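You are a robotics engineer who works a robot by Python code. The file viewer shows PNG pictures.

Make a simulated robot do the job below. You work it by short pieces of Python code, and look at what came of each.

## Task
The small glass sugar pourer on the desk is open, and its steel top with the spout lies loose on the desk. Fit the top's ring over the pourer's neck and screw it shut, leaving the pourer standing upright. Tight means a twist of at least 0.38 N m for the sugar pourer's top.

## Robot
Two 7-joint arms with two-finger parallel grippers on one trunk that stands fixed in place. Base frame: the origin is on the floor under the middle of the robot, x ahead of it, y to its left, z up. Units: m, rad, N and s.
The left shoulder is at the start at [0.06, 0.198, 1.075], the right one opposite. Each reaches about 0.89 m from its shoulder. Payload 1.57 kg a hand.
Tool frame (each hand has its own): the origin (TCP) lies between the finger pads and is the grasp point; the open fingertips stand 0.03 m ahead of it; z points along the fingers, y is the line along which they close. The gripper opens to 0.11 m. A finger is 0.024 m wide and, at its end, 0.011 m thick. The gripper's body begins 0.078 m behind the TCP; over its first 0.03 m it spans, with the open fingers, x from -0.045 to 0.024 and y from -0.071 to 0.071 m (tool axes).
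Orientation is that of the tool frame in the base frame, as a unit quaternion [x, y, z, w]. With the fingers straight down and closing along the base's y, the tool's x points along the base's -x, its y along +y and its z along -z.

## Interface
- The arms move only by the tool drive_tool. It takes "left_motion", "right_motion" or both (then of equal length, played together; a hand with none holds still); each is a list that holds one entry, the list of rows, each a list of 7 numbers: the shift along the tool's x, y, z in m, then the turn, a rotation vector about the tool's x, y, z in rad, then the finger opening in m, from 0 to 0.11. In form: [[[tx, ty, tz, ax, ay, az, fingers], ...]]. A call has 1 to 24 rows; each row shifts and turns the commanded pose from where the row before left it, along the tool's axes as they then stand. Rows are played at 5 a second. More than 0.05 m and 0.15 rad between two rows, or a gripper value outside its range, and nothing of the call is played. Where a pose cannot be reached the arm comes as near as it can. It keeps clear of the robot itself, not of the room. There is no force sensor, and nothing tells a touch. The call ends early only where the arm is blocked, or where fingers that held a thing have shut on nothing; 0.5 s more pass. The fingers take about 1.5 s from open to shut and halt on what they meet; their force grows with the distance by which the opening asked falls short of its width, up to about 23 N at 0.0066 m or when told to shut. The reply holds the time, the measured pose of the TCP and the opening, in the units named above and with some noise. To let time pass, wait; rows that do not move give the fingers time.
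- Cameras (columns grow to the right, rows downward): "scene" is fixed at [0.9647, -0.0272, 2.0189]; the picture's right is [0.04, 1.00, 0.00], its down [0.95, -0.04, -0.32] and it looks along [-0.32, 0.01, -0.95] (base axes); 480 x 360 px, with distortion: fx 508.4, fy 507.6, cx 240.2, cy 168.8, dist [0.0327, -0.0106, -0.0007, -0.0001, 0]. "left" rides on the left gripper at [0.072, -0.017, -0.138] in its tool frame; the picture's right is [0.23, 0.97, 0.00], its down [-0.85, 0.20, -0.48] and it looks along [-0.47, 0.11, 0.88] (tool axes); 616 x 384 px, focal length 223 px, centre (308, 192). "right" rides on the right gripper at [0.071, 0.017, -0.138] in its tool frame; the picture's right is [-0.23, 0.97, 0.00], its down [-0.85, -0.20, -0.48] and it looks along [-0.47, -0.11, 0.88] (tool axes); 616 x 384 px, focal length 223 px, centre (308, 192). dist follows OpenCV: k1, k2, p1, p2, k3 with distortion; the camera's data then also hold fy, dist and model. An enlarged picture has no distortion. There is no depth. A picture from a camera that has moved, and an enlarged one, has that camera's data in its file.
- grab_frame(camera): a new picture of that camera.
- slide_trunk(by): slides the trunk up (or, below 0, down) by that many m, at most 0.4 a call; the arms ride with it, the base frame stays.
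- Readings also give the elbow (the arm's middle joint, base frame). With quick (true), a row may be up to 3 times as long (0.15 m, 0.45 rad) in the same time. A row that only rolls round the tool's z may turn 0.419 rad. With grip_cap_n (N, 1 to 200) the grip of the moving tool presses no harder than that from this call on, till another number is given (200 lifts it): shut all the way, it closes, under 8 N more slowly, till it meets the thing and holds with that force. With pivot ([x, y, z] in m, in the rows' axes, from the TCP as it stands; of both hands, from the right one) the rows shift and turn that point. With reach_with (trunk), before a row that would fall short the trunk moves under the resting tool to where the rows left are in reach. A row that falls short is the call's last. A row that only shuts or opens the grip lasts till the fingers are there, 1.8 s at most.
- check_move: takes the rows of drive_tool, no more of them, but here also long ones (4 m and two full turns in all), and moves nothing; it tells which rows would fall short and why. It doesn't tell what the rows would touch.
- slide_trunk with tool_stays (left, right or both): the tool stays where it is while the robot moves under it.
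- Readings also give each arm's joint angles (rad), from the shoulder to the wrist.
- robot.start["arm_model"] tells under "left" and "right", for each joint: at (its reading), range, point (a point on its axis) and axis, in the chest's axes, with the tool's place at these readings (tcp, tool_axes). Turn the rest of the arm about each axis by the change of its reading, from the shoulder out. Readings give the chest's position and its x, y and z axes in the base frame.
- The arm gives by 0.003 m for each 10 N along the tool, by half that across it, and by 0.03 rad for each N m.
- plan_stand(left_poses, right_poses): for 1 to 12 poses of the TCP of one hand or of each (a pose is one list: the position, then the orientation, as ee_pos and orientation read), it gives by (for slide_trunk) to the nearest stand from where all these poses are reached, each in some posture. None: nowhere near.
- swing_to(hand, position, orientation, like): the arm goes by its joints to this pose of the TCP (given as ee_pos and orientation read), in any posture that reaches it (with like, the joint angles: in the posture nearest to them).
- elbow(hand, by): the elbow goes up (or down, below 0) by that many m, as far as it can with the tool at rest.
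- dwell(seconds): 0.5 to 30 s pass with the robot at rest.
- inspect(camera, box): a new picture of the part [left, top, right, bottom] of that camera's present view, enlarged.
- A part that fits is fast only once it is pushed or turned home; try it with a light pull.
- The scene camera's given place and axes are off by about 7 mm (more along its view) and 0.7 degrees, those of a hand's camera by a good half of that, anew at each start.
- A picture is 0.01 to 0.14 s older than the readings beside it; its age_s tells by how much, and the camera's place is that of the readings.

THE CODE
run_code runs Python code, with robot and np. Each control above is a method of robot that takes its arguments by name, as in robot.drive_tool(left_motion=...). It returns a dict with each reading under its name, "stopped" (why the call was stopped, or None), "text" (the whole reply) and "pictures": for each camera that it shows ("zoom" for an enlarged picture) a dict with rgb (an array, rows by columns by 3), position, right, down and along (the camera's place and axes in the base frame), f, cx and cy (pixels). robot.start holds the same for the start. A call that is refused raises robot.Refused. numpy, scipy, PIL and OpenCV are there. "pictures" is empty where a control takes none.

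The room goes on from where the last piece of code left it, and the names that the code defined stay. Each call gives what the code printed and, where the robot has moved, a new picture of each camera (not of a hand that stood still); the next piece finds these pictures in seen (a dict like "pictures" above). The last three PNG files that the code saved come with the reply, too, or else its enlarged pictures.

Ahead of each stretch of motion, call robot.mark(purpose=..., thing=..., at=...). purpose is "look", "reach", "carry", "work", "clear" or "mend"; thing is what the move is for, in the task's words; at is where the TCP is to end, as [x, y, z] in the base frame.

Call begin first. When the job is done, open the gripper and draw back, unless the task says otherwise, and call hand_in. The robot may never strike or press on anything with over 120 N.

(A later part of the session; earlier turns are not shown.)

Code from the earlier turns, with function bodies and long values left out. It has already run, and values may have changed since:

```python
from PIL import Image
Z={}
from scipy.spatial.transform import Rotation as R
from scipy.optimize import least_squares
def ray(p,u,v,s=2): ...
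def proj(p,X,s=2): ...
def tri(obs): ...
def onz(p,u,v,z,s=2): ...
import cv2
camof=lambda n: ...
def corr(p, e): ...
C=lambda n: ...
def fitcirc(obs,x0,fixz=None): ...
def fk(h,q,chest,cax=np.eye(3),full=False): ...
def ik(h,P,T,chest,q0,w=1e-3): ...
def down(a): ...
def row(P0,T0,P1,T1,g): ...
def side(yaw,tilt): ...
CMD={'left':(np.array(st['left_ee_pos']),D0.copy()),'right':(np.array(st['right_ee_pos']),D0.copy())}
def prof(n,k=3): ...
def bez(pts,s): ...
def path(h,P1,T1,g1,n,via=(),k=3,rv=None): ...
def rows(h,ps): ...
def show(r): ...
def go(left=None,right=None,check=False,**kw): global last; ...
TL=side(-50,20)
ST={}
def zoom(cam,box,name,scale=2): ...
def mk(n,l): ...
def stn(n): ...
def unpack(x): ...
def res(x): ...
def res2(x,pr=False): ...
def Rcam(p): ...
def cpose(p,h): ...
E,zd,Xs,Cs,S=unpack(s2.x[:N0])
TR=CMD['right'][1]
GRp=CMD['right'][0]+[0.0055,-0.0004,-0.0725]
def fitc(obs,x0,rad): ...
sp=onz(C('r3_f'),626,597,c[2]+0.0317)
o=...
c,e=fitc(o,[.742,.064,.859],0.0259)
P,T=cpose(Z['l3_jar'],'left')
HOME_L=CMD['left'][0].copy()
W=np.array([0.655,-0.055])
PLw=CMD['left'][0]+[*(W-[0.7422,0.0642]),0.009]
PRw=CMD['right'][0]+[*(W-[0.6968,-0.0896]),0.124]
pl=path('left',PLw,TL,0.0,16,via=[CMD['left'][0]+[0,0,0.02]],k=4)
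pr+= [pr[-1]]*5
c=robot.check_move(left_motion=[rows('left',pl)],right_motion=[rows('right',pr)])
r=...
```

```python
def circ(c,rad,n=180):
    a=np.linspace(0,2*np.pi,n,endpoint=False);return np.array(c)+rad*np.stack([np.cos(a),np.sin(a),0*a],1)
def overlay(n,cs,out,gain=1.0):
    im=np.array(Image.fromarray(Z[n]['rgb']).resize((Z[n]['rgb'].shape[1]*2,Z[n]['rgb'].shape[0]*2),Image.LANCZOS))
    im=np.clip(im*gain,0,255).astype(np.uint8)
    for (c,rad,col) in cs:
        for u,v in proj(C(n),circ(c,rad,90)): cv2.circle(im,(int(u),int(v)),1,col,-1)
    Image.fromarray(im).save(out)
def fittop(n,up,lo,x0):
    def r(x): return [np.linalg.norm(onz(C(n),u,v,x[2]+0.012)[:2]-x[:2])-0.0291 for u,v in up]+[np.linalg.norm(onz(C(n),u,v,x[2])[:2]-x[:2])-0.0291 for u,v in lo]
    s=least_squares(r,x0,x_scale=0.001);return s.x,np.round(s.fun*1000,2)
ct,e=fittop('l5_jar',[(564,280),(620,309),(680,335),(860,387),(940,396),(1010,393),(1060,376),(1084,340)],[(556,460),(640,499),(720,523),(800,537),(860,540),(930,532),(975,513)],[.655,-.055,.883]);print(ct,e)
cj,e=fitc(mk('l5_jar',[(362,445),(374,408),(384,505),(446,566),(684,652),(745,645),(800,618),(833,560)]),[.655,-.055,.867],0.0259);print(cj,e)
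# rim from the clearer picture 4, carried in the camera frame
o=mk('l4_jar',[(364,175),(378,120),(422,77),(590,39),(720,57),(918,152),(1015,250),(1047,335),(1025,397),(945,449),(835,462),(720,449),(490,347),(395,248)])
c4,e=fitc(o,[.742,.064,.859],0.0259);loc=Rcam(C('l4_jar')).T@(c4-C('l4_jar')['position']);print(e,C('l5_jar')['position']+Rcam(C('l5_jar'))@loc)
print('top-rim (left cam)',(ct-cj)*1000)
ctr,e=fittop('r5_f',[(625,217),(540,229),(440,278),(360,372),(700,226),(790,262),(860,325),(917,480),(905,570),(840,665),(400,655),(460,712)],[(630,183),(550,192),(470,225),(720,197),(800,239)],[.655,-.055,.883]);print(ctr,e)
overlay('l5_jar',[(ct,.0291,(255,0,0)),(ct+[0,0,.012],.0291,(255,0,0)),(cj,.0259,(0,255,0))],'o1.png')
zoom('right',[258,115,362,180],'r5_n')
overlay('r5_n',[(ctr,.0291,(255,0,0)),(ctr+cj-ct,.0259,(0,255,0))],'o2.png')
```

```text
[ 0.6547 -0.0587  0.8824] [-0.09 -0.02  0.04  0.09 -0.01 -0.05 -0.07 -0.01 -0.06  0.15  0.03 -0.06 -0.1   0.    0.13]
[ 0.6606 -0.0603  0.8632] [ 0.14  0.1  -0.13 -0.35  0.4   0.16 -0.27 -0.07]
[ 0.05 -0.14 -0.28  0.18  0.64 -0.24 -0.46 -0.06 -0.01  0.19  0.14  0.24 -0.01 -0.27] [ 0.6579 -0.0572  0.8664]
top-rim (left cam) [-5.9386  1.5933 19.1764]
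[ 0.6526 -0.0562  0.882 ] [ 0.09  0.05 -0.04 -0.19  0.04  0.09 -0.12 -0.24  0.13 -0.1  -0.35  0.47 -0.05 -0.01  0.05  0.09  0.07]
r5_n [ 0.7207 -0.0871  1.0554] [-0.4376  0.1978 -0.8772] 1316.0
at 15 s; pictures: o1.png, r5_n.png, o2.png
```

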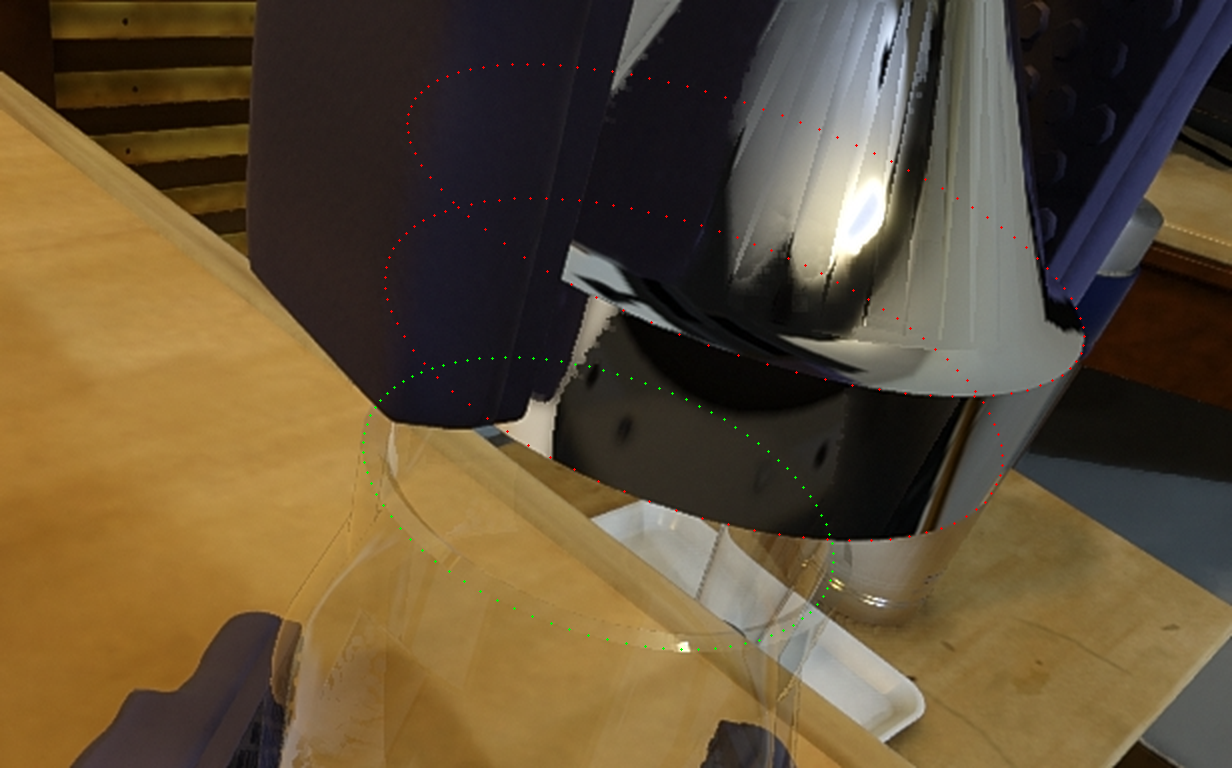

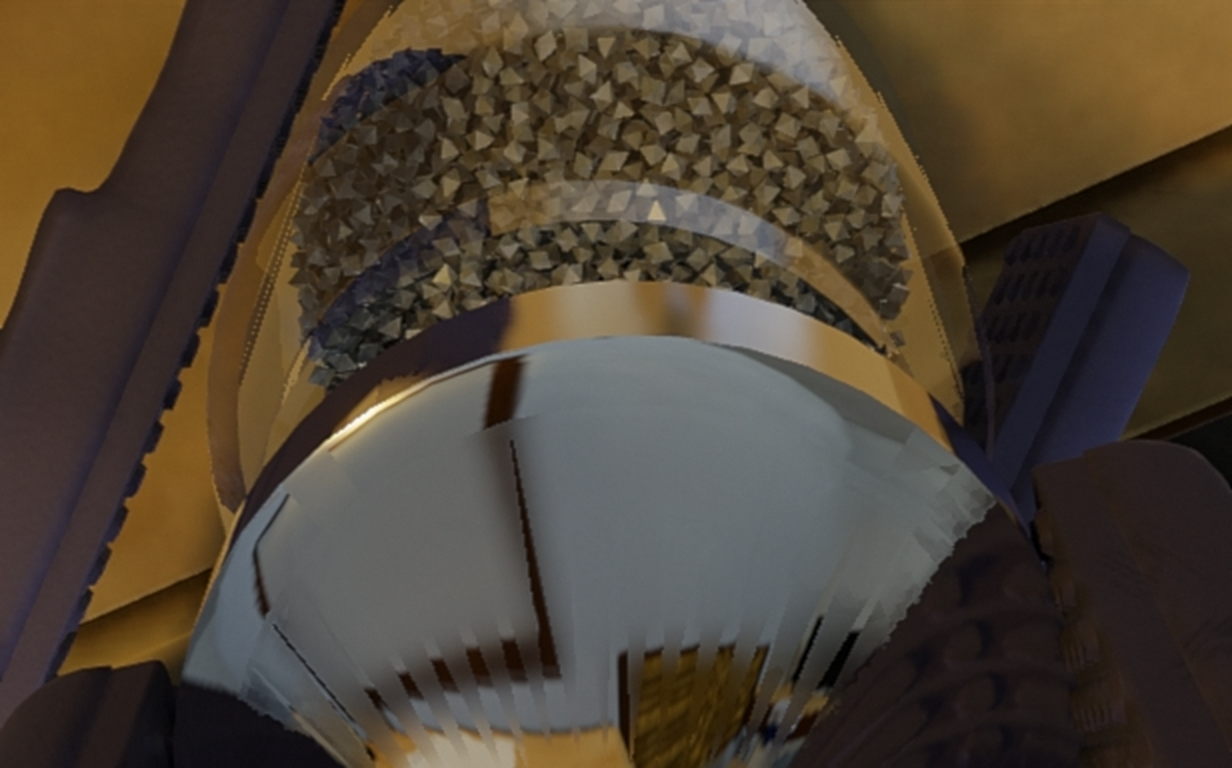

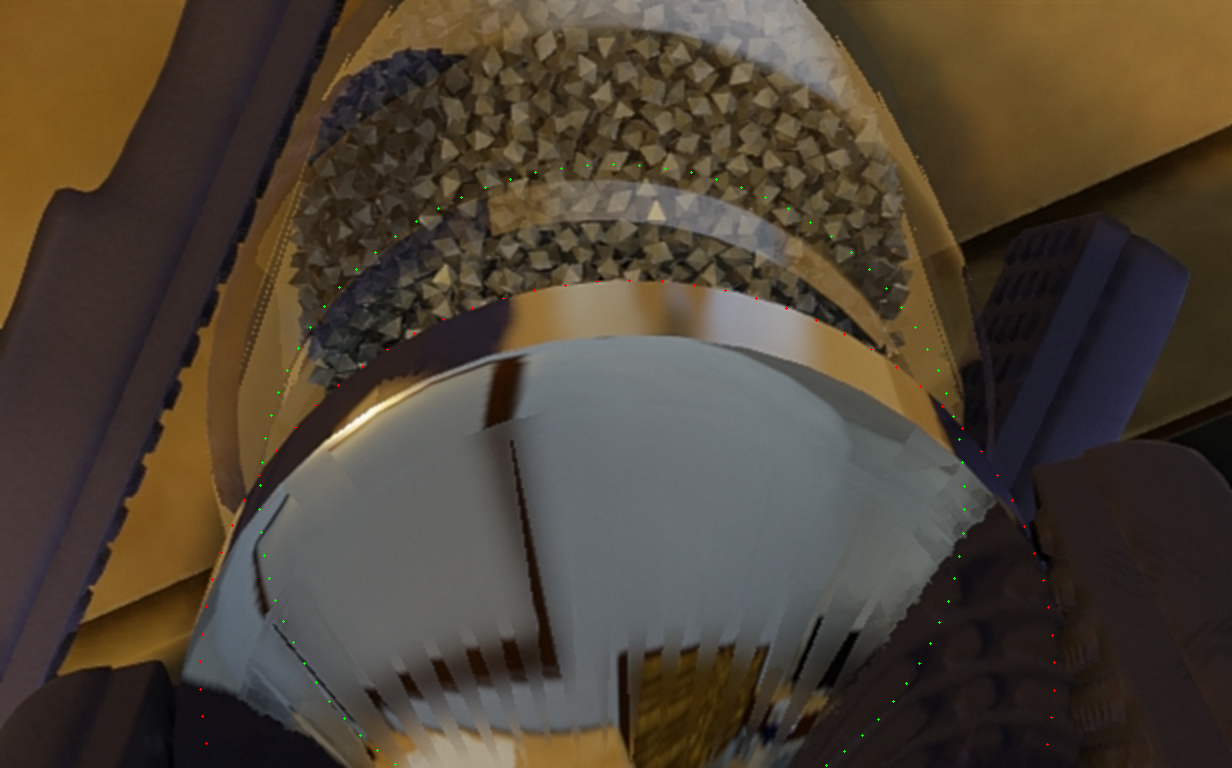

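```python
l4pts=[(364,175),(378,120),(422,77),(590,39),(720,57),(1015,250),(1047,335),(1025,397),(945,449),(835,462),(720,449),(490,347),(395,248)]
l5pts=[(362,445),(374,408),(384,505),(446,566),(684,652),(745,645),(800,618),(833,560)]
r5pts=[(490,198),(550,184),(610,179),(680,187),(740,208),(800,243),(850,285),(400,245),(340,305)]
Z['l4as5']=dict(Z['l4_jar'],**{k:Z['l5_jar'][k] for k in('position','right','down','along')})
lu=[(564,280),(620,309),(680,335),(860,387),(940,396),(1010,393),(1060,376),(1084,340)];ll=[(556,460),(640,499),(720,523),(800,537),(860,540),(930,532),(975,513)]
ru=[(625,217),(540,229),(440,278),(360,372),(700,226),(790,262),(860,325),(917,480),(905,570),(840,665)];rl=[(630,183),(550,192),(470,225),(720,197),(800,239)]
def rc(n,pts,c,rad):return np.array([np.linalg.norm(onz(C(n),u,v,c[2])[:2]-c[:2])-rad for u,v in pts])
up=np.array([0,0,.012])
for use4 in(1,0):
    def rj(x):
        tl,tr,d=x[:3],x[3:6],x[6:9]
        return np.concatenate([rc('l5_jar',lu,tl+up,.0291),rc('l5_jar',ll,tl,.0291),rc('r5_f',ru,tr+up,.0291),rc('r5_f',rl,tr,.0291),rc('l5_jar',l5pts,tl+d,.0259),use4*rc('l4as5',l4pts,tl+d,.0259),rc('r5_n',r5pts,tr+d,.0259)])
    sj=least_squares(rj,np.concatenate([ct,ctr,cj-ct]),x_scale=.001);print(sj.x,np.round(sj.fun*1000,1))
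P,T=cpose(Z['r5_f'],'right');print('top in tool',T.T@(sj.x[3:6]-P), T.T@(onz(C('r5_f'),631,677,sj.x[5]+0.0437)-P))
```

```text
[ 0.654  -0.0574  0.8831  0.6529 -0.0562  0.8823  0.0049 -0.0009 -0.0176] [ 0.1  0.2  0.3  0.3  0.1 -0.  -0.2 -0.5 -0.3 -0.1 -0.2 -0.3 -0.3 -0.2 -0.1 -0.  -0.1 -0.2 -0.4 -0.   0.  -0.1 -0.2  0.2 -0.  -0.2 -0.2 -0.1  0.   0.  -0.
 -0.5  0.1  0.2  0.6  0.1 -0.8 -1.4  0.1 -0.1 -0.2  0.4  1.   0.3  0.7  0.7  0.7  0.5  0.5  0.1 -0.2  0.4  0.4  0.4  0.3  0.1 -0.3 -0.5  0.2 -0.2]
[ 0.6548 -0.0592  0.8822  0.6523 -0.0562  0.8811  0.0054 -0.0005 -0.0184] [-0.1 -0.1 -0.  -0.  -0.1 -0.1 -0.1  0.1  0.1  0.3  0.1  0.  -0.   0.1  0.2  0.1  0.1  0.  -0.   0.   0.1 -0.1 -0.2  0.2  0.1 -0.   0.   0.1  0.1  0.1  0.
 -0.1 -0.2 -0.3  0.4  0.1 -0.4 -0.3  0.   0.   0.   0.   0.   0.   0.   0.   0.   0.   0.  -0.  -0.   0.1  0.1  0.2  0.2  0.  -0.2 -0.4 -0.1 -0.5]
top in tool [-0.0015  0.      0.0364] [-0.0022 -0.0001 -0.0073]
at 15 s; pictures: none, as the robot has not moved
```

```python
def zoomavg(cam,box,name,n=6,scale=2):
    a=[]
    for i in range(n):
        p=robot.inspect(camera=cam,box=box)['pictures']['zoom'];a.append(p['rgb'].astype(float))
    p=dict(p,rgb=np.mean(a,0).round().astype(np.uint8));Z[name]=p;ST[name]=last
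    im=Image.fromarray(p['rgb']);im.resize((im.width*scale,im.height*scale),Image.LANCZOS).save(name+'.png');return p
zoomavg('left',[225,90,405,202],'l5_b')
def shift(a,b,box,m=15):
    ga=cv2.cvtColor(Z[a]['rgb'],cv2.COLOR_RGB2GRAY);gb=cv2.cvtColor(Z[b]['rgb'],cv2.COLOR_RGB2GRAY)
    ga=cv2.resize(ga,None,fx=2,fy=2,interpolation=cv2.INTER_CUBIC);gb=cv2.resize(gb,None,fx=2,fy=2,interpolation=cv2.INTER_CUBIC)
    l,t,r_,b_=box;res_=cv2.matchTemplate(gb[t-m:b_+m,l-m:r_+m],ga[t:b_,l:r_],cv2.TM_CCOEFF_NORMED);_,mx,_,loc=cv2.minMaxLoc(res_);return loc[0]-m,loc[1]-m,round(mx,2)
print('grains',shift('l4_jar','l5_b',(330,650,660,750)),'rimL',shift('l4_jar','l5_b',(340,170,440,300)),'glint',shift('l4_jar','l5_b',(790,420,880,480)),'finger',shift('l4_jar','l5_b',(100,380,240,520)))
```

```text
grains (0, 0, 0.87) rimL (0, 0, 0.54) glint (-15, 1, 0.54) finger (0, 0, 0.97)
at 15 s; pictures: l5_b.png
```

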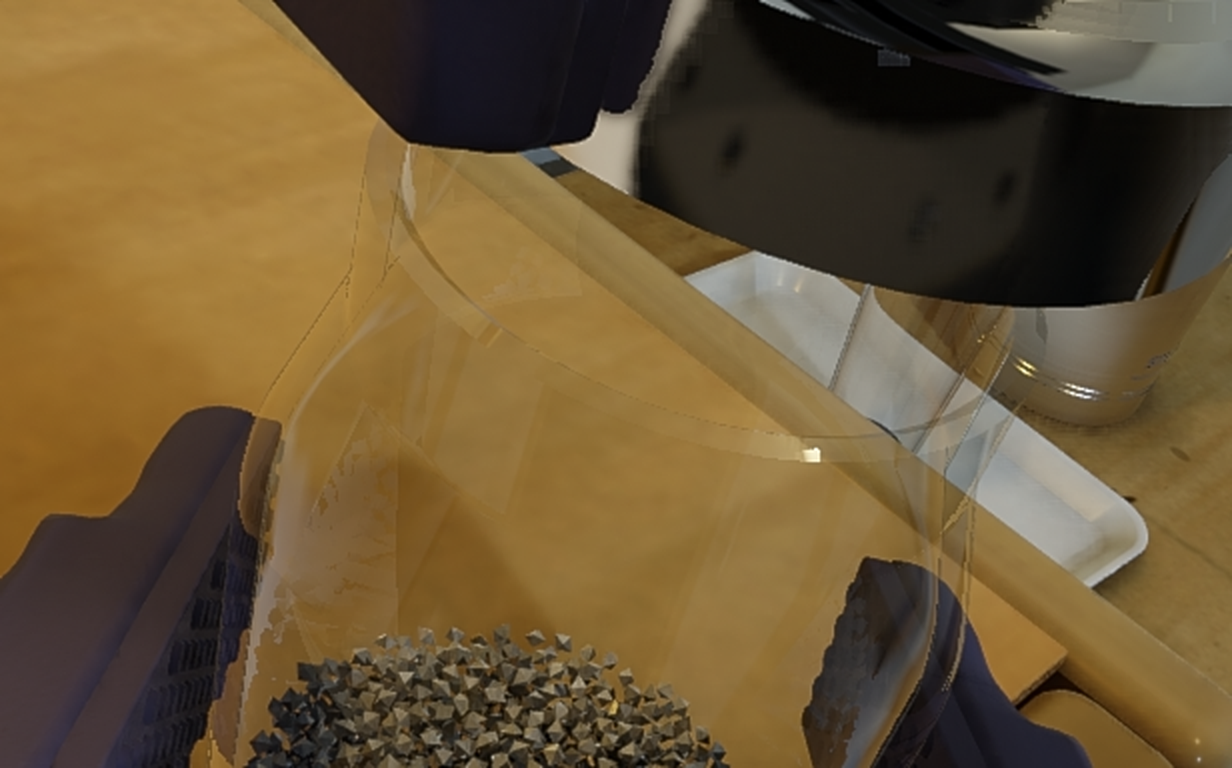

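```python
def enh(n,out,cs=(),k=6):
    im=cv2.resize(Z[n]['rgb'].astype(np.float32),None,fx=2,fy=2,interpolation=cv2.INTER_CUBIC)
    d=cv2.GaussianBlur(im,(0,0),1.0)-cv2.GaussianBlur(im,(0,0),20)
    im=np.clip(128+k*d,0,255).astype(np.uint8)
    for (c,rad,col) in cs:
        for u,v in proj(C(n),circ(c,rad,60)): cv2.circle(im,(int(u),int(v)),2,col,-1)
    Image.fromarray(im).save(out)
enh('l4_jar','e1.png',[(c4,.0259,(255,0,0))])
enh('r2_jar','e2.png',[(Cs['rim'][:3],.0259,(255,0,0))],k=4)
```

```text
at 15 s; pictures: e1.png, e2.png
```

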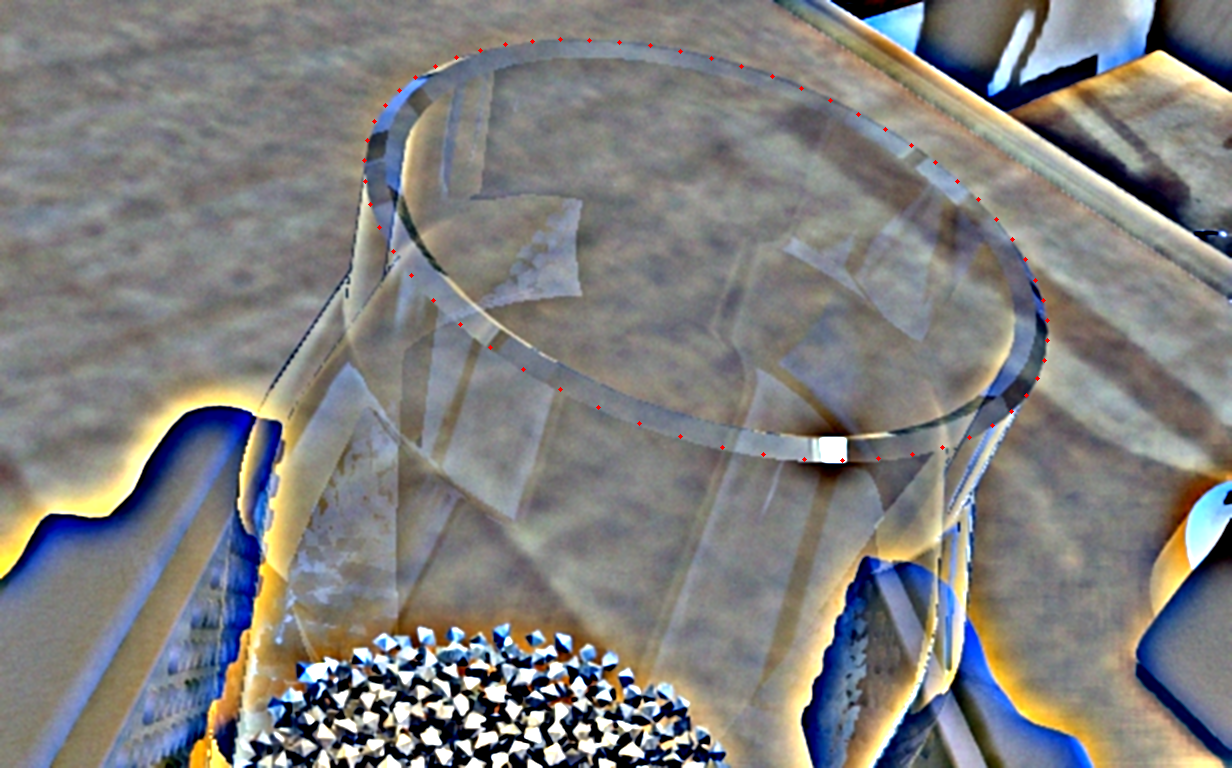

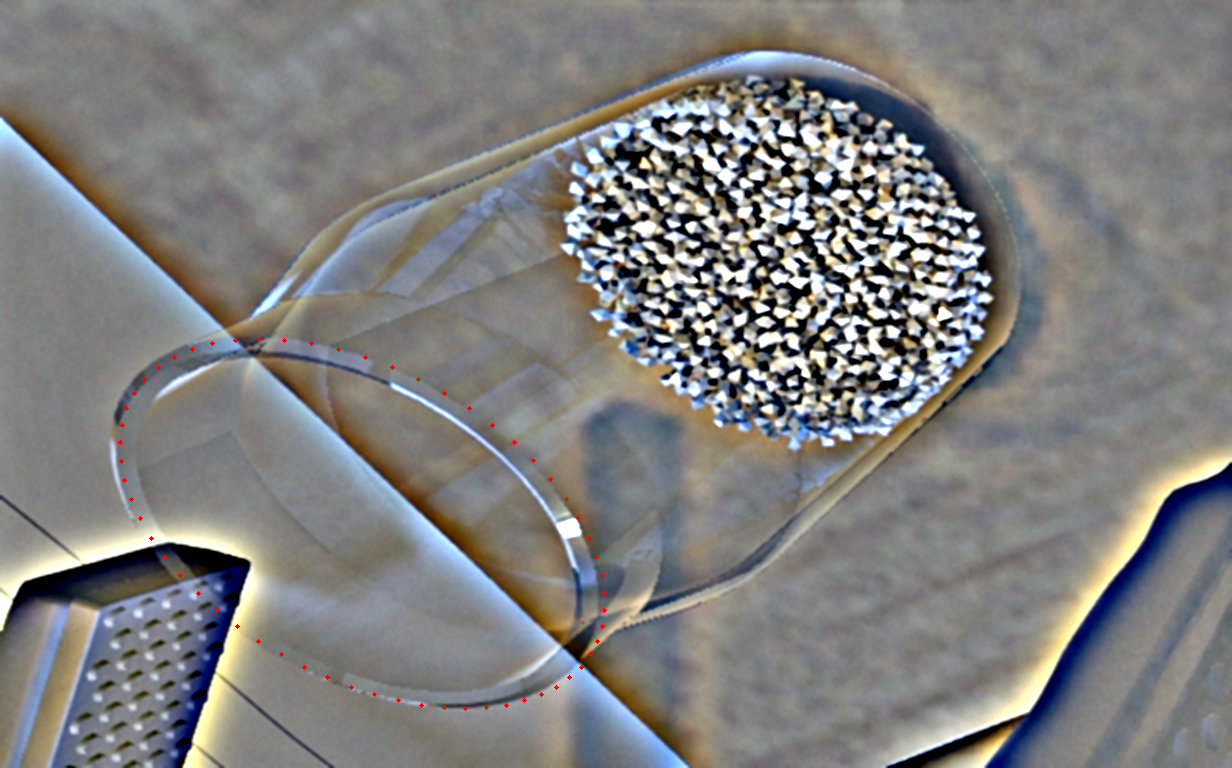

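```python
from scipy.ndimage import map_coordinates,gaussian_filter
def edges(n,c,rad,mask,w=7,N=240,thr=2.0):
    p=C(n);uv=proj(p,circ(c,rad,N));im=gaussian_filter(Z[n]['rgb'].astype(float),(0.6,0.6,0));out=[]
    H,Wd=im.shape[:2]
    for i in range(N):
        u,v=uv[i]
        if not(12<u<2*Wd-12 and 12<v<2*H-12 and mask(u,v)):continue
        t=uv[(i+1)%N]-uv[i-1];t/=np.linalg.norm(t);nn=np.array([t[1],-t[0]])
        s_=np.arange(-w,w+.01,.5);pr_=0
        for k in(-3,-1.5,0,1.5,3):
            q=(uv[i]+k*t+s_[:,None]*nn)/2-0.5
            pr_=pr_+np.stack([map_coordinates(im[...,ch_],[q[:,1],q[:,0]],order=1) for ch_ in range(3)],1)/5
        g=gaussian_filter(np.linalg.norm(np.gradient(pr_,axis=0),axis=1),1.5);j=g.argmax()
        if 1<j<len(s_)-2 and g[j]>thr:out.append(tuple(uv[i]+s_[j]*nn))
    return out
zoomavg('scene',[185,180,265,240],'s5');zoomavg('right',[258,115,362,180],'r5_n')
OB={}
OB['lu']=('l5_jar',edges('l5_jar',ct+up,.0291,lambda u,v:u>570 and v>280+(u-570)*0.09))
OB['ll']=('l5_jar',edges('l5_jar',ct,.0291,lambda u,v:u>505 and v>425+(u-505)*0.16))
OB['lr']=('l4as5',edges('l4_jar',c4,.0259,lambda u,v:True,thr=0.8))
OB['ru']=('r5_f',edges('r5_f',ctr+up,.0291,lambda u,v:not(490<u<770 and v>500)))
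OB['rl']=('r5_n',edges('r5_n',ctr,.0291,lambda u,v:v<400))
OB['rr']=('r5_n',edges('r5_n',sj.x[3:6]+sj.x[6:9],.0259,lambda u,v:v<310,w=9,thr=0.8))
def draw(n,sets,out):
    im=cv2.resize(Z[n]['rgb'],None,fx=2,fy=2,interpolation=cv2.INTER_CUBIC)
    for pts in sets:
        for u,v in pts:cv2.circle(im,(int(u),int(v)),1,(255,0,0),-1)
    Image.fromarray(im).save(out)
draw('r5_n',[OB['rl'][1],OB['rr'][1]],'o2.png')
def rcv(p,pts,c,rad,tilt):
    Rt=R.from_rotvec([*tilt,0]).as_matrix();pts=np.array(pts)/2
    d=(p['along']+np.outer((pts[:,0]-p['cx'])/p['f'],p['right'])+np.outer((pts[:,1]-p['cy'])/p['f'],p['down']))@Rt
    o=(p['position']-c)@Rt;X=o+d*(-o[2]/d[:,2])[:,None];return np.linalg.norm(X[:,:2],axis=1)-rad
def rj(x):
    tl,tr,d=x[:3],x[3:6],x[6:9];rr_,hh=x[9],x[10];tt,tj=x[11:13],x[13:15]
    u_=R.from_rotvec([*tt,0]).apply([0,0,hh]);f=lambda k,c,rad,t:rcv(C(OB[k][0]),OB[k][1],c,rad,t)/0.0003
    return np.concatenate([f('lu',tl+u_,.0291,tt),f('ll',tl,.0291,tt),f('lr',tl+d,rr_,tj),f('ru',tr+u_,.0291,tt),f('rl',tr,.0291,tt),f('rr',tr+d,rr_,tj),[(rr_-.0259)/.0003,(hh-.012)/.0003,(d[2]+.0162)/.001],tt/.006,tj/.006])
sk=least_squares(rj,np.concatenate([sj.x,[.0259,.012,0,0,0,0]]),x_scale=.001,loss='soft_l1');print(sk.x*1000,np.sqrt(np.diag(np.linalg.inv(sk.jac.T@sk.jac)))*1000,np.std(sk.fun),{k:len(v[1]) for k,v in OB.items()})
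```

```text
[654.9033 -59.9314 881.6959 652.7416 -56.3196 882.3911   4.7744  -0.2542 -17.2737  26.6353  12.2656  -2.7699   4.112   -8.9908  -1.5539] [0.1045 0.2923 0.1992 0.0894 0.0532 0.2257 0.0722 0.1289 0.0981 0.0593 0.0605 2.7076 2.8811 1.4615 1.4694] 0.6334821522601501 {'lu': 69, 'll': 60, 'lr': 196, 'ru': 134, 'rl': 52, 'rr': 62}
at 15 s; pictures: s5.png, r5_n.png, o2.png
```

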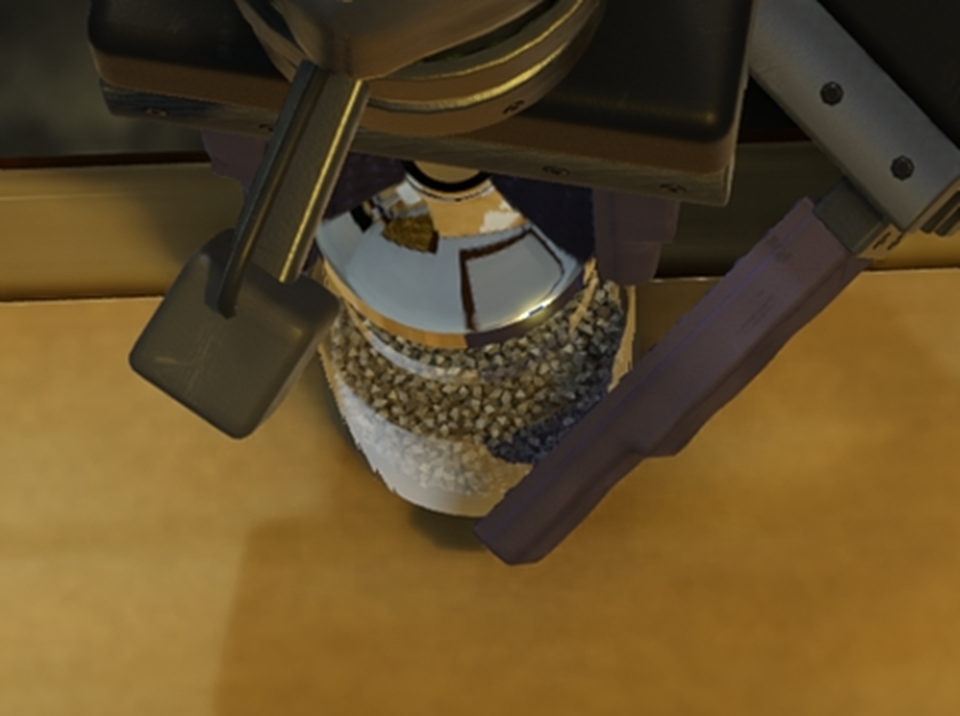

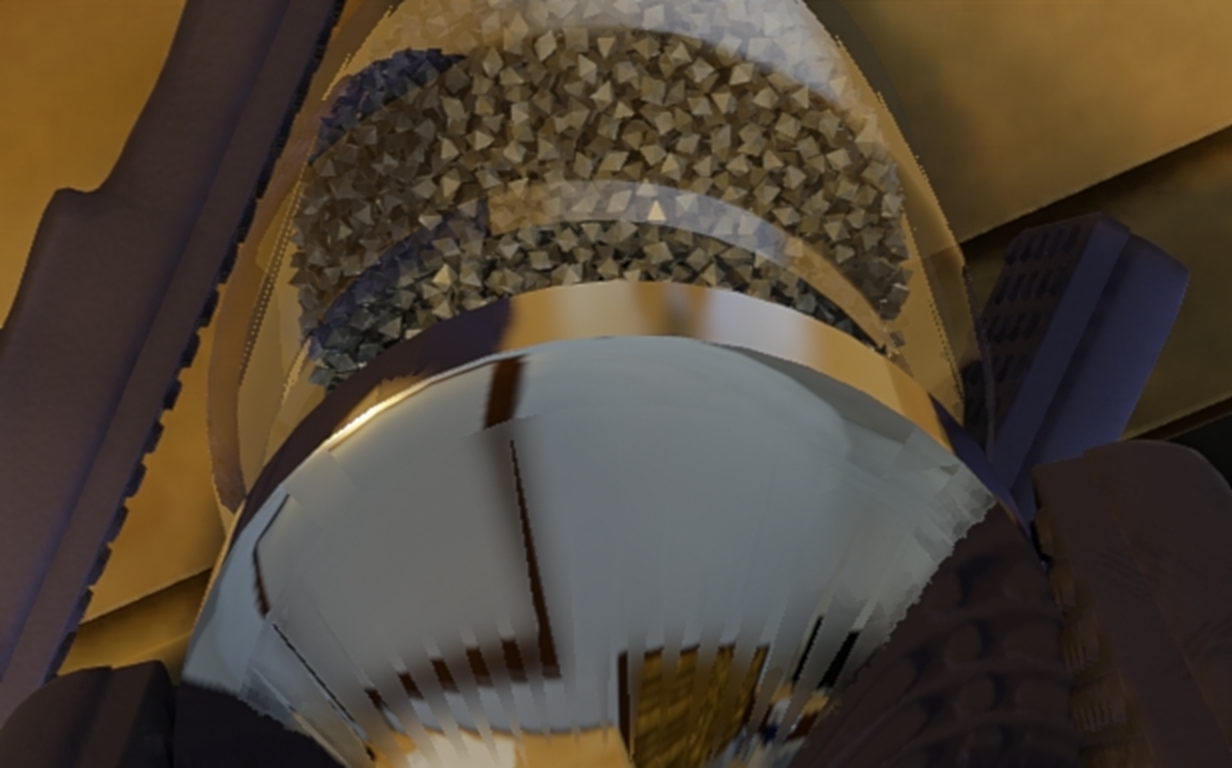

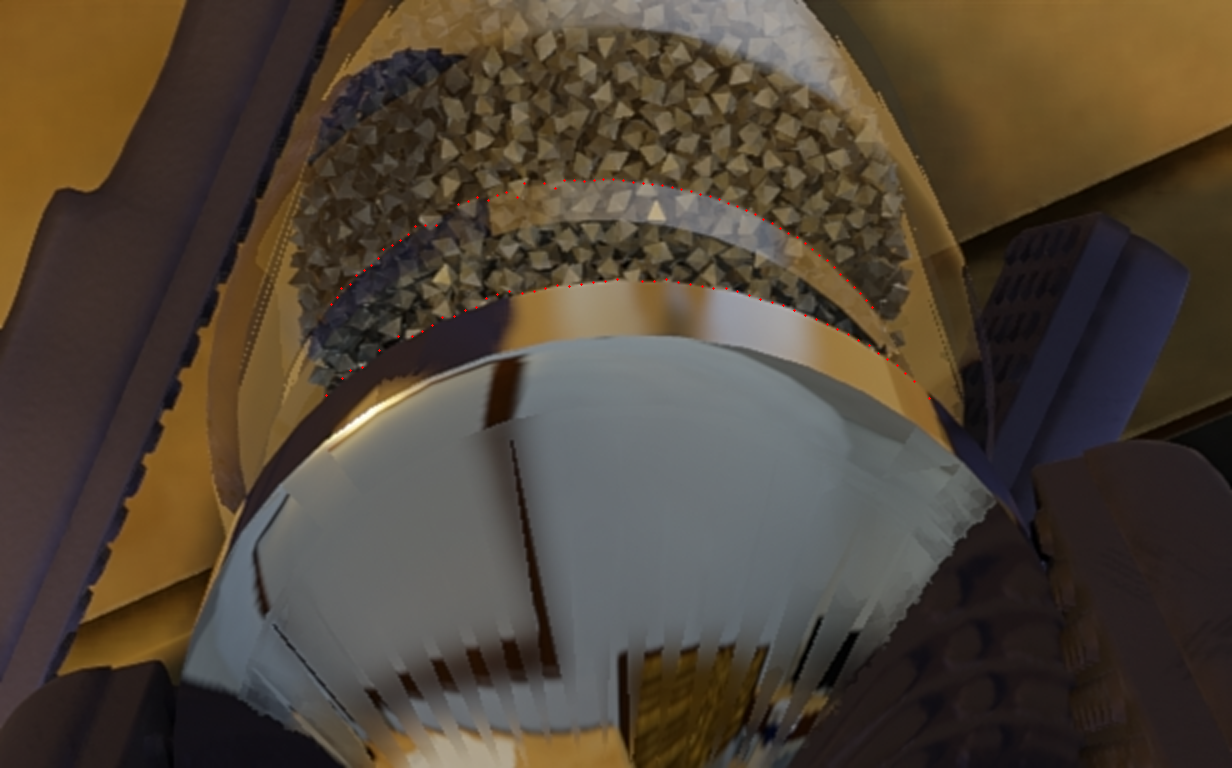

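```python
RIMloc=Rcam(C('l5_jar')).T@(sk.x[:3]+sk.x[6:9]-C('l5_jar')['position']);RR=sk.x[9];HH=sk.x[10]
P1=CMD['right'][0]+[0.0048,-0.0003,-0.014]
robot.mark(purpose='carry',thing="top's ring over the pourer's neck",at=[float(v) for v in P1-[0,0,0.009]])
r=go(right=path('right',P1,TR,0.0,4,k=2))
zoom('left',[205,45,455,201],'l6');zoom('right',[258,115,362,180],'r6')
def rimpos(n):return C(n)['position']+Rcam(C(n))@RIMloc
cj=rimpos('l6');overlay('l6',[(cj+[0,0,.0033],.0291,(255,0,0)),(cj+[0,0,.0033+HH],.0291,(255,0,0)),(cj,RR,(0,255,0))],'o1.png')
```

```text
t 15.7 stopped None chest [0.0027, -0.0007, 1.0758]
left [ 0.6558 -0.0547  0.8131] err mm [-0.6581 -0.6869 -1.6961] rot err(base) [-0.0008  0.0039  0.0018] grip 0.0667 [0.099, 1.114, 0.154, 1.663, 2.14, 0.627, 0.01]
right [ 0.6583 -0.0564  0.9038] err mm [-0.2 -0.3  1.3] rot err(base) [ 0.0022  0.0018 -0.0008] grip 0.0563 [-0.15, 1.108, 0.253, 0.848, -0.576, 1.344, -2.499]
l6 [0.6027 0.0368 0.9281] [ 0.3404 -0.5801 -0.74  ] 548.3
r6 [ 0.726  -0.0874  1.0417] [-0.439   0.1967 -0.8767] 1316.0
at 16 s; pictures: scene, right, l6.png, r6.png, o1.png
```

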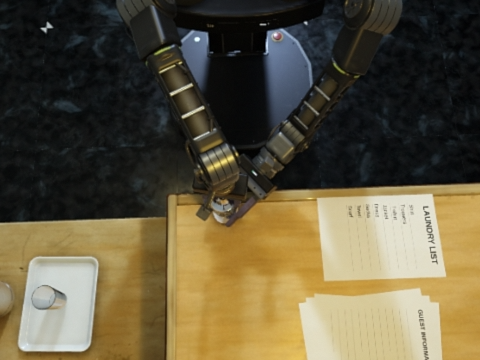

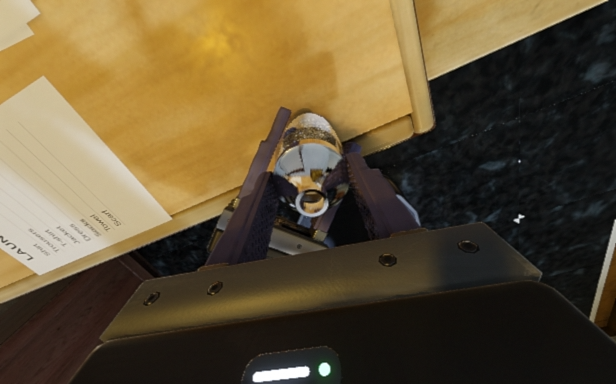

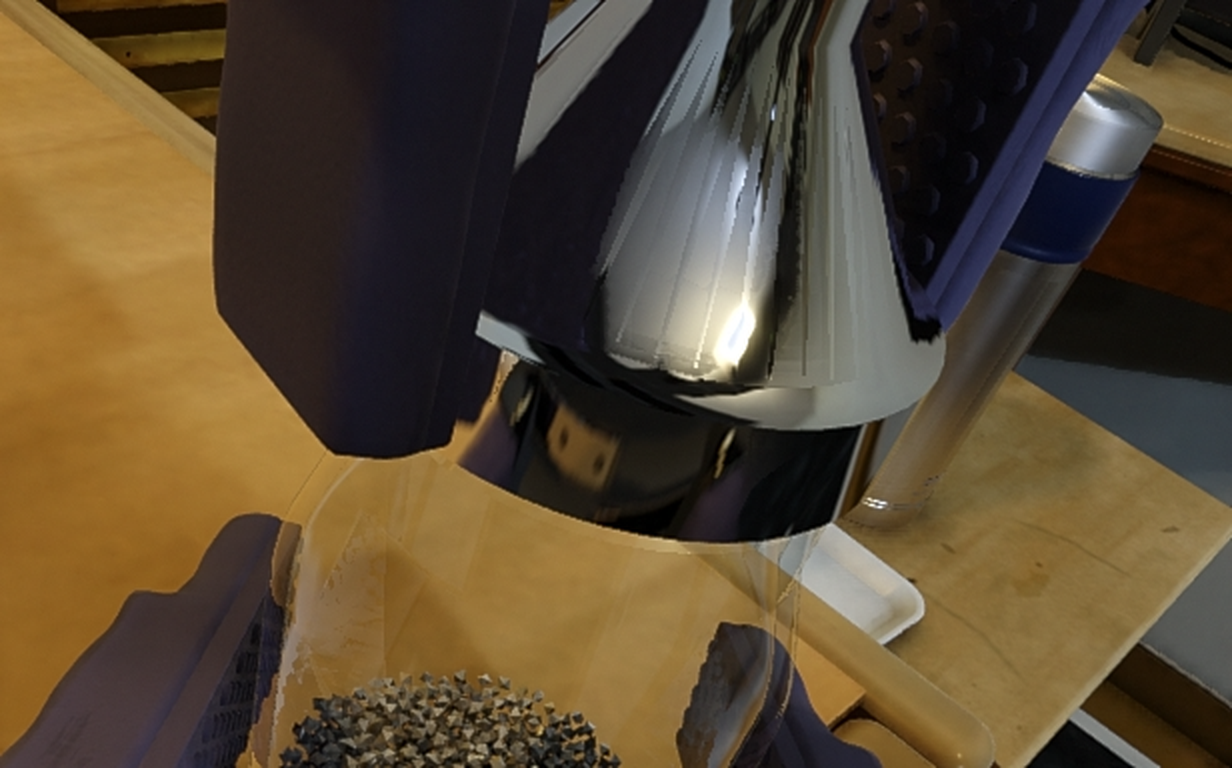

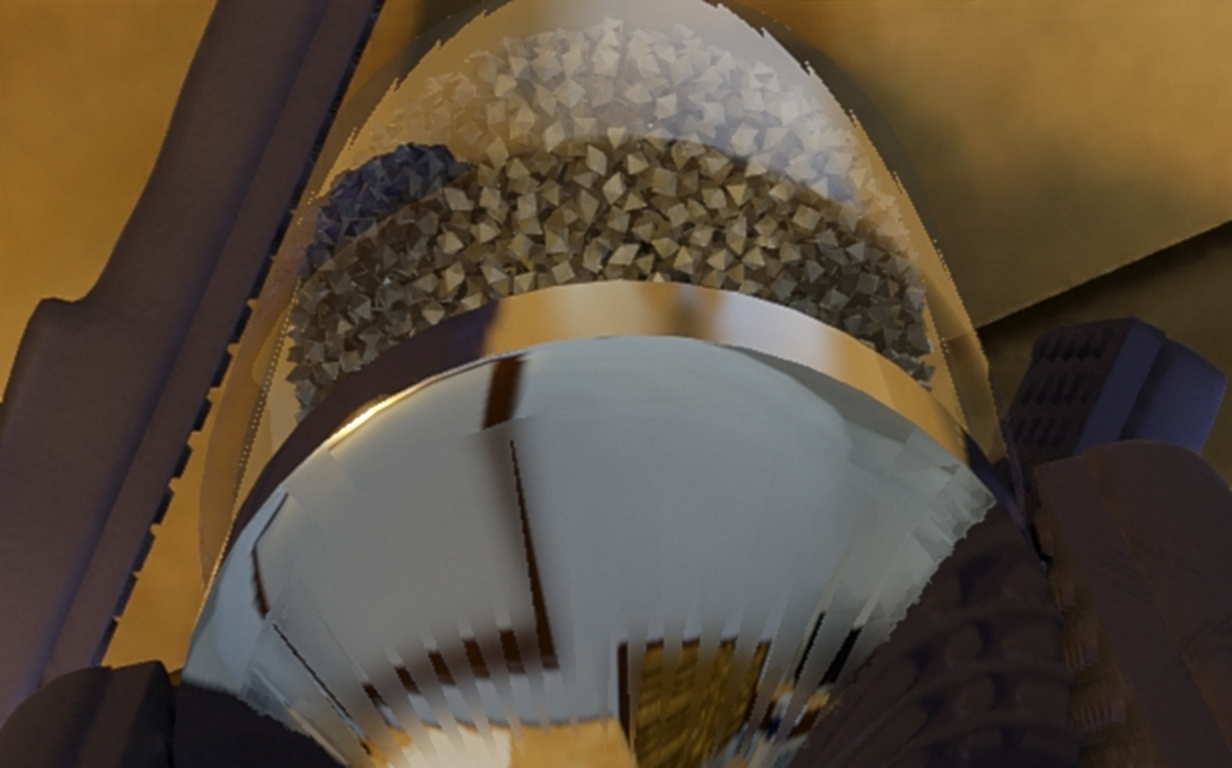

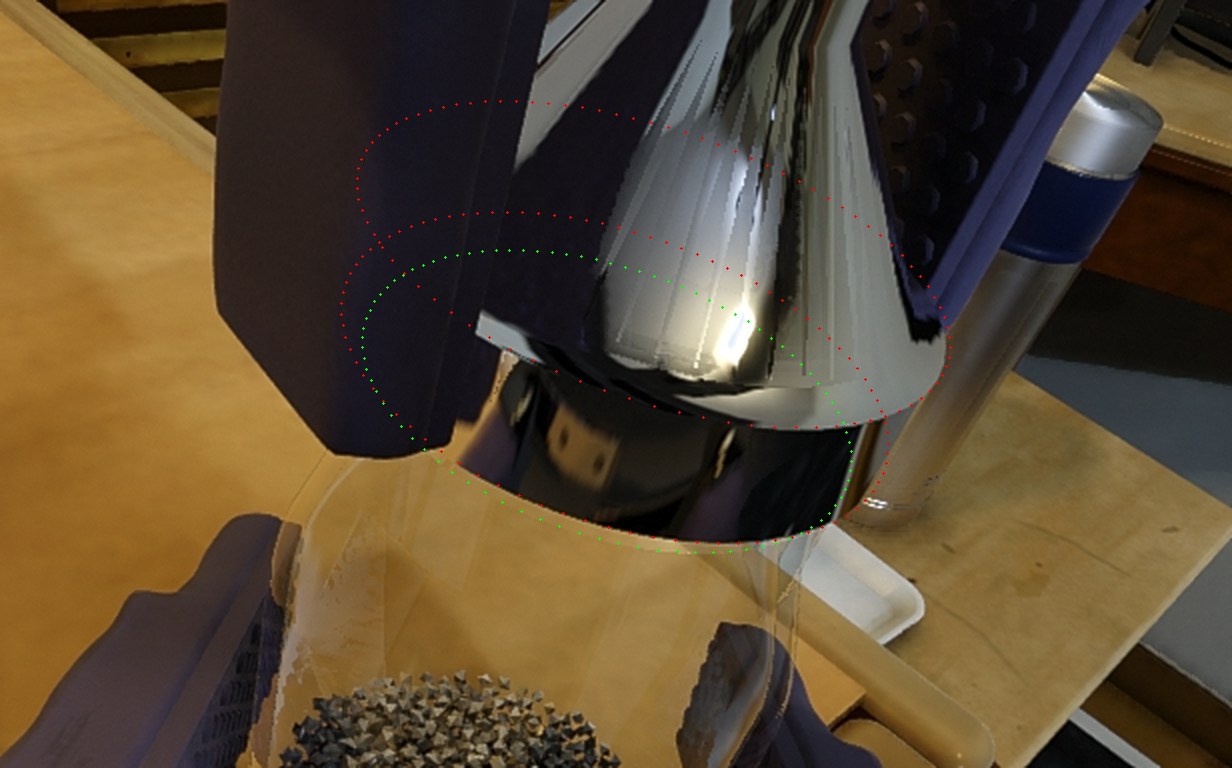

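```python
def ringfit(n,d0,mu,ml,out='o1.png',w=9):
    cj=rimpos(n);c=cj+np.array(d0)
    for it,ww in enumerate((w,5,4)):
        eu=edges(n,c+[0,0,HH],.0291,mu,w=ww);el=edges(n,c,.0291,ml,w=ww)
        f=lambda x:np.concatenate([rcv(C(n),eu,x+[0,0,HH],.0291,sk.x[11:13]),rcv(C(n),el,x,.0291,sk.x[11:13])])/.0002
        s_=least_squares(f,c,x_scale=.001,loss='soft_l1');c=s_.x
    print('ring-rim mm',(c-cj)*1000,'n',len(eu),len(el),'rms',np.std(s_.fun)*.2)
    if out:draw(n,[eu,el],out)
    return c-cj
d6=ringfit('l6',[0,0,.0033],lambda u,v:u>490 and v>340,lambda u,v:u>455 and v>455+(u-455)*.14,None)
P1=CMD['right'][0]+[*(-0.7*np.clip(d6[:2],-.001,.001)),-0.0085]
r=go(right=path('right',P1,TR,0.0,4,k=2))
zoom('left',[205,45,455,201],'l7');zoom('right',[258,115,362,180],'r7')
cj=rimpos('l7');overlay('l7',[(cj+[0,0,-.005],.0291,(255,0,0)),(cj+[0,0,-.005+HH],.0291,(255,0,0))],'o1.png')
print('jar in hand',shift('l6','l7',(330,690,580,750)),'top in hand',shift('r6','r7',(300,300,960,480)))
```

```text
ring-rim mm [ 0.5339 -0.986   2.3996] n 54 55 rms 0.10811116062582256
t 16.6 stopped None chest [0.0027, -0.0006, 1.0758]
left [ 0.6549 -0.0525  0.8105] err mm [-1.5581  1.5131 -4.2961] rot err(base) [-0.0046  0.0062  0.0001] grip 0.0667 [0.103, 1.121, 0.154, 1.662, 2.136, 0.628, 0.01]
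right [ 0.6574 -0.0558  0.8984] err mm [-0.7263 -0.3902  4.4   ] rot err(base) [ 0.0044  0.0036 -0.0008] grip 0.0565 [-0.148, 1.112, 0.251, 0.857, -0.576, 1.332, -2.496]
l7 [0.601  0.038  0.9248] [ 0.3396 -0.5809 -0.7397] 548.3
r7 [ 0.7263 -0.0869  1.0367] [-0.4395  0.2004 -0.8756] 1316.0
jar in hand (0, 0, 0.91) top in hand (0, -1, 0.94)
at 17 s; pictures: scene, right, l7.png, r7.png, o1.png
```

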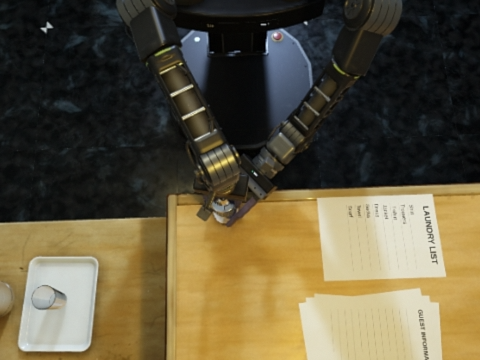

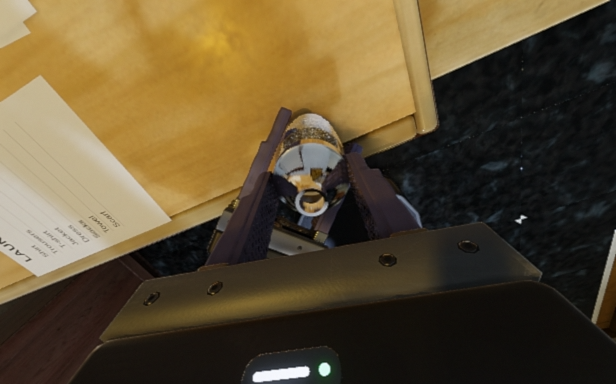

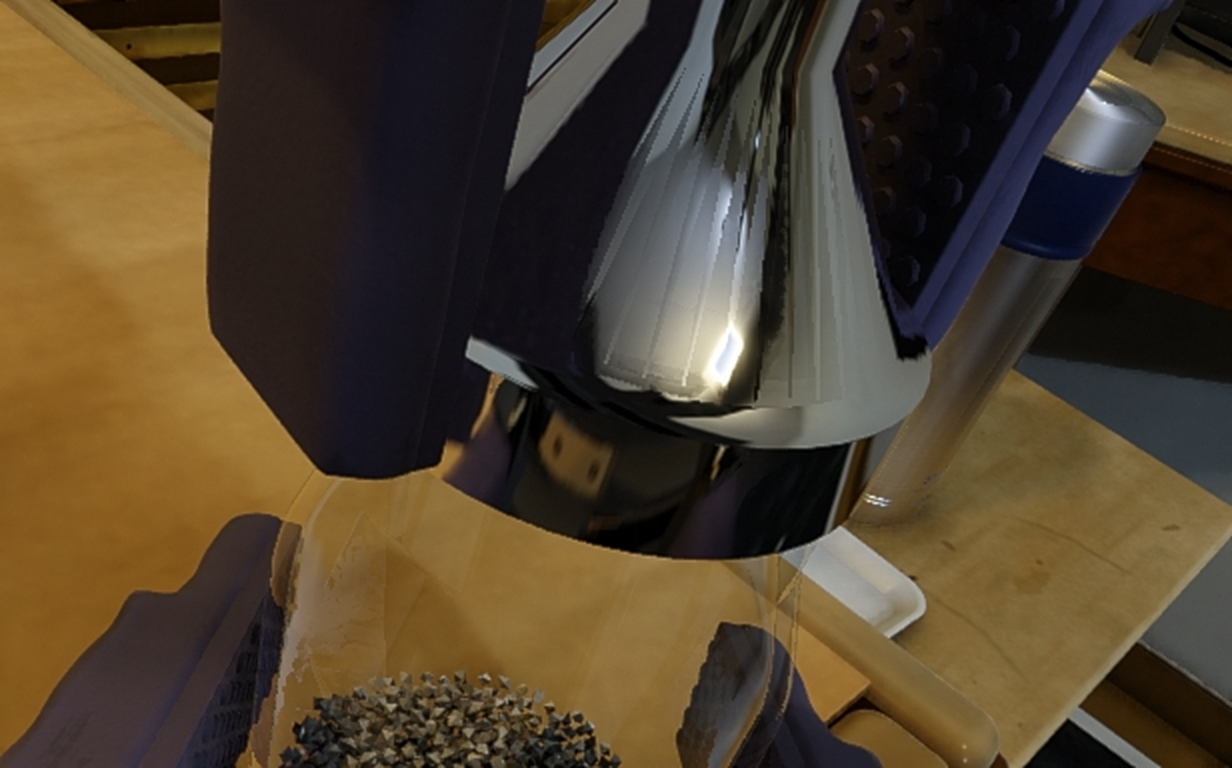

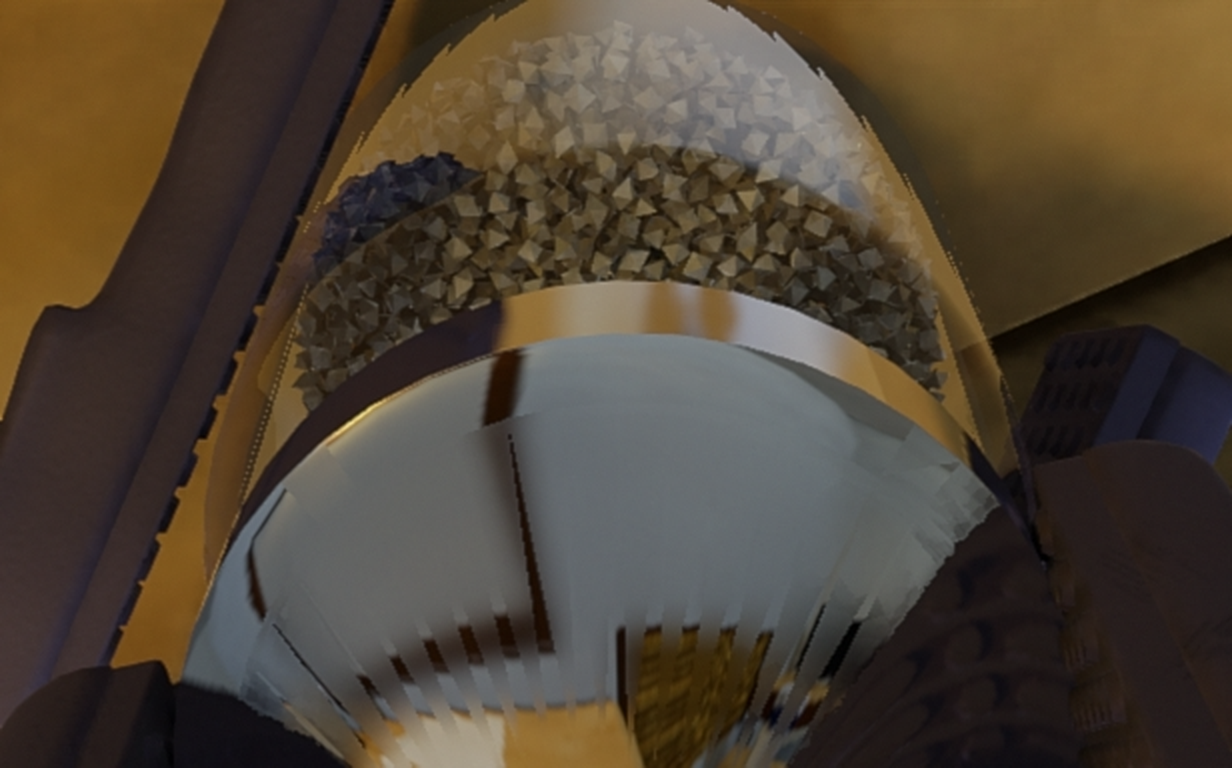

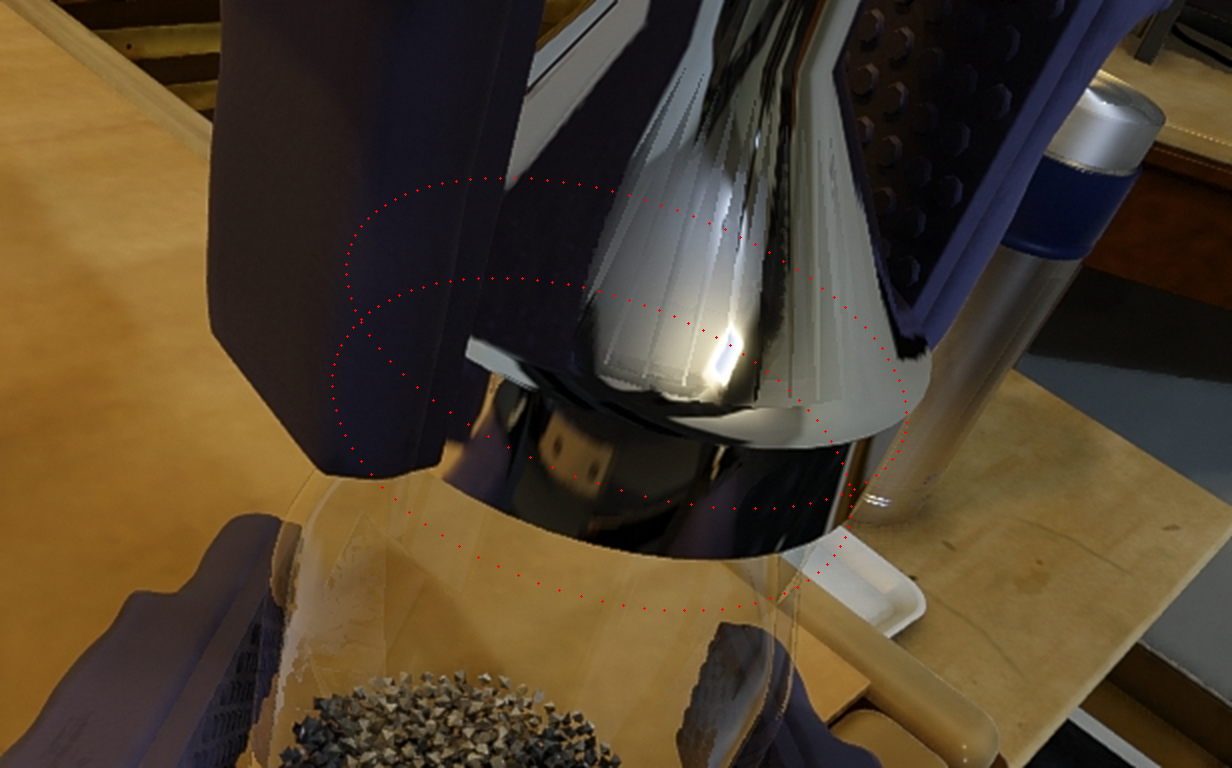

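```python
d7=ringfit('l7',[0.0005,-0.0003,.0008],lambda u,v:u>475 and v>362,lambda u,v:u>445 and v>478+(u-445)*.11,'o1.png')
def ringfit5(n,d,mu,ml):
    cj=rimpos(n);c=cj+d
    eu=edges(n,c+[0,0,HH],.0291,mu,w=5);el=edges(n,c,.0291,ml,w=5)
    f=lambda x:np.concatenate([rcv(C(n),eu,x[:3]+R.from_rotvec([*x[3:5],0]).apply([0,0,HH]),.0291,x[3:5]),rcv(C(n),el,x[:3],.0291,x[3:5])])/.0002
    s_=least_squares(f,np.r_[c,0,0],x_scale=.001,loss='soft_l1');print(n,(s_.x[:3]-cj)*1000,s_.x[3:],np.std(s_.fun)*.2)
ringfit5('l6',d6,lambda u,v:u>490 and v>340,lambda u,v:u>455 and v>455+(u-455)*.14)
ringfit5('l7',d7,lambda u,v:u>475 and v>362,lambda u,v:u>445 and v>478+(u-445)*.11)
zoomavg('left',[290,115,394,180],'l7z');zoomavg('right',[230,115,390,215],'r7_f')
print(shift('r5_f','r7_f',(500,560,770,740)),shift('r5_f','r7_f',(400,205,850,330)))
```

```text
ring-rim mm [0.5492 0.2146 0.942 ] n 58 57 rms 0.09867643359050578
l6 [0.3181 0.8094 3.9849] [-0.0013 -0.0225] 0.12863908921345726
l7 [0.4572 0.6826 1.3715] [-0.002  -0.0027] 0.11976337408492373
(-2, -2, 0.85) (0, -1, 0.87)
at 17 s; pictures: o1.png, l7z.png, r7_f.png
```

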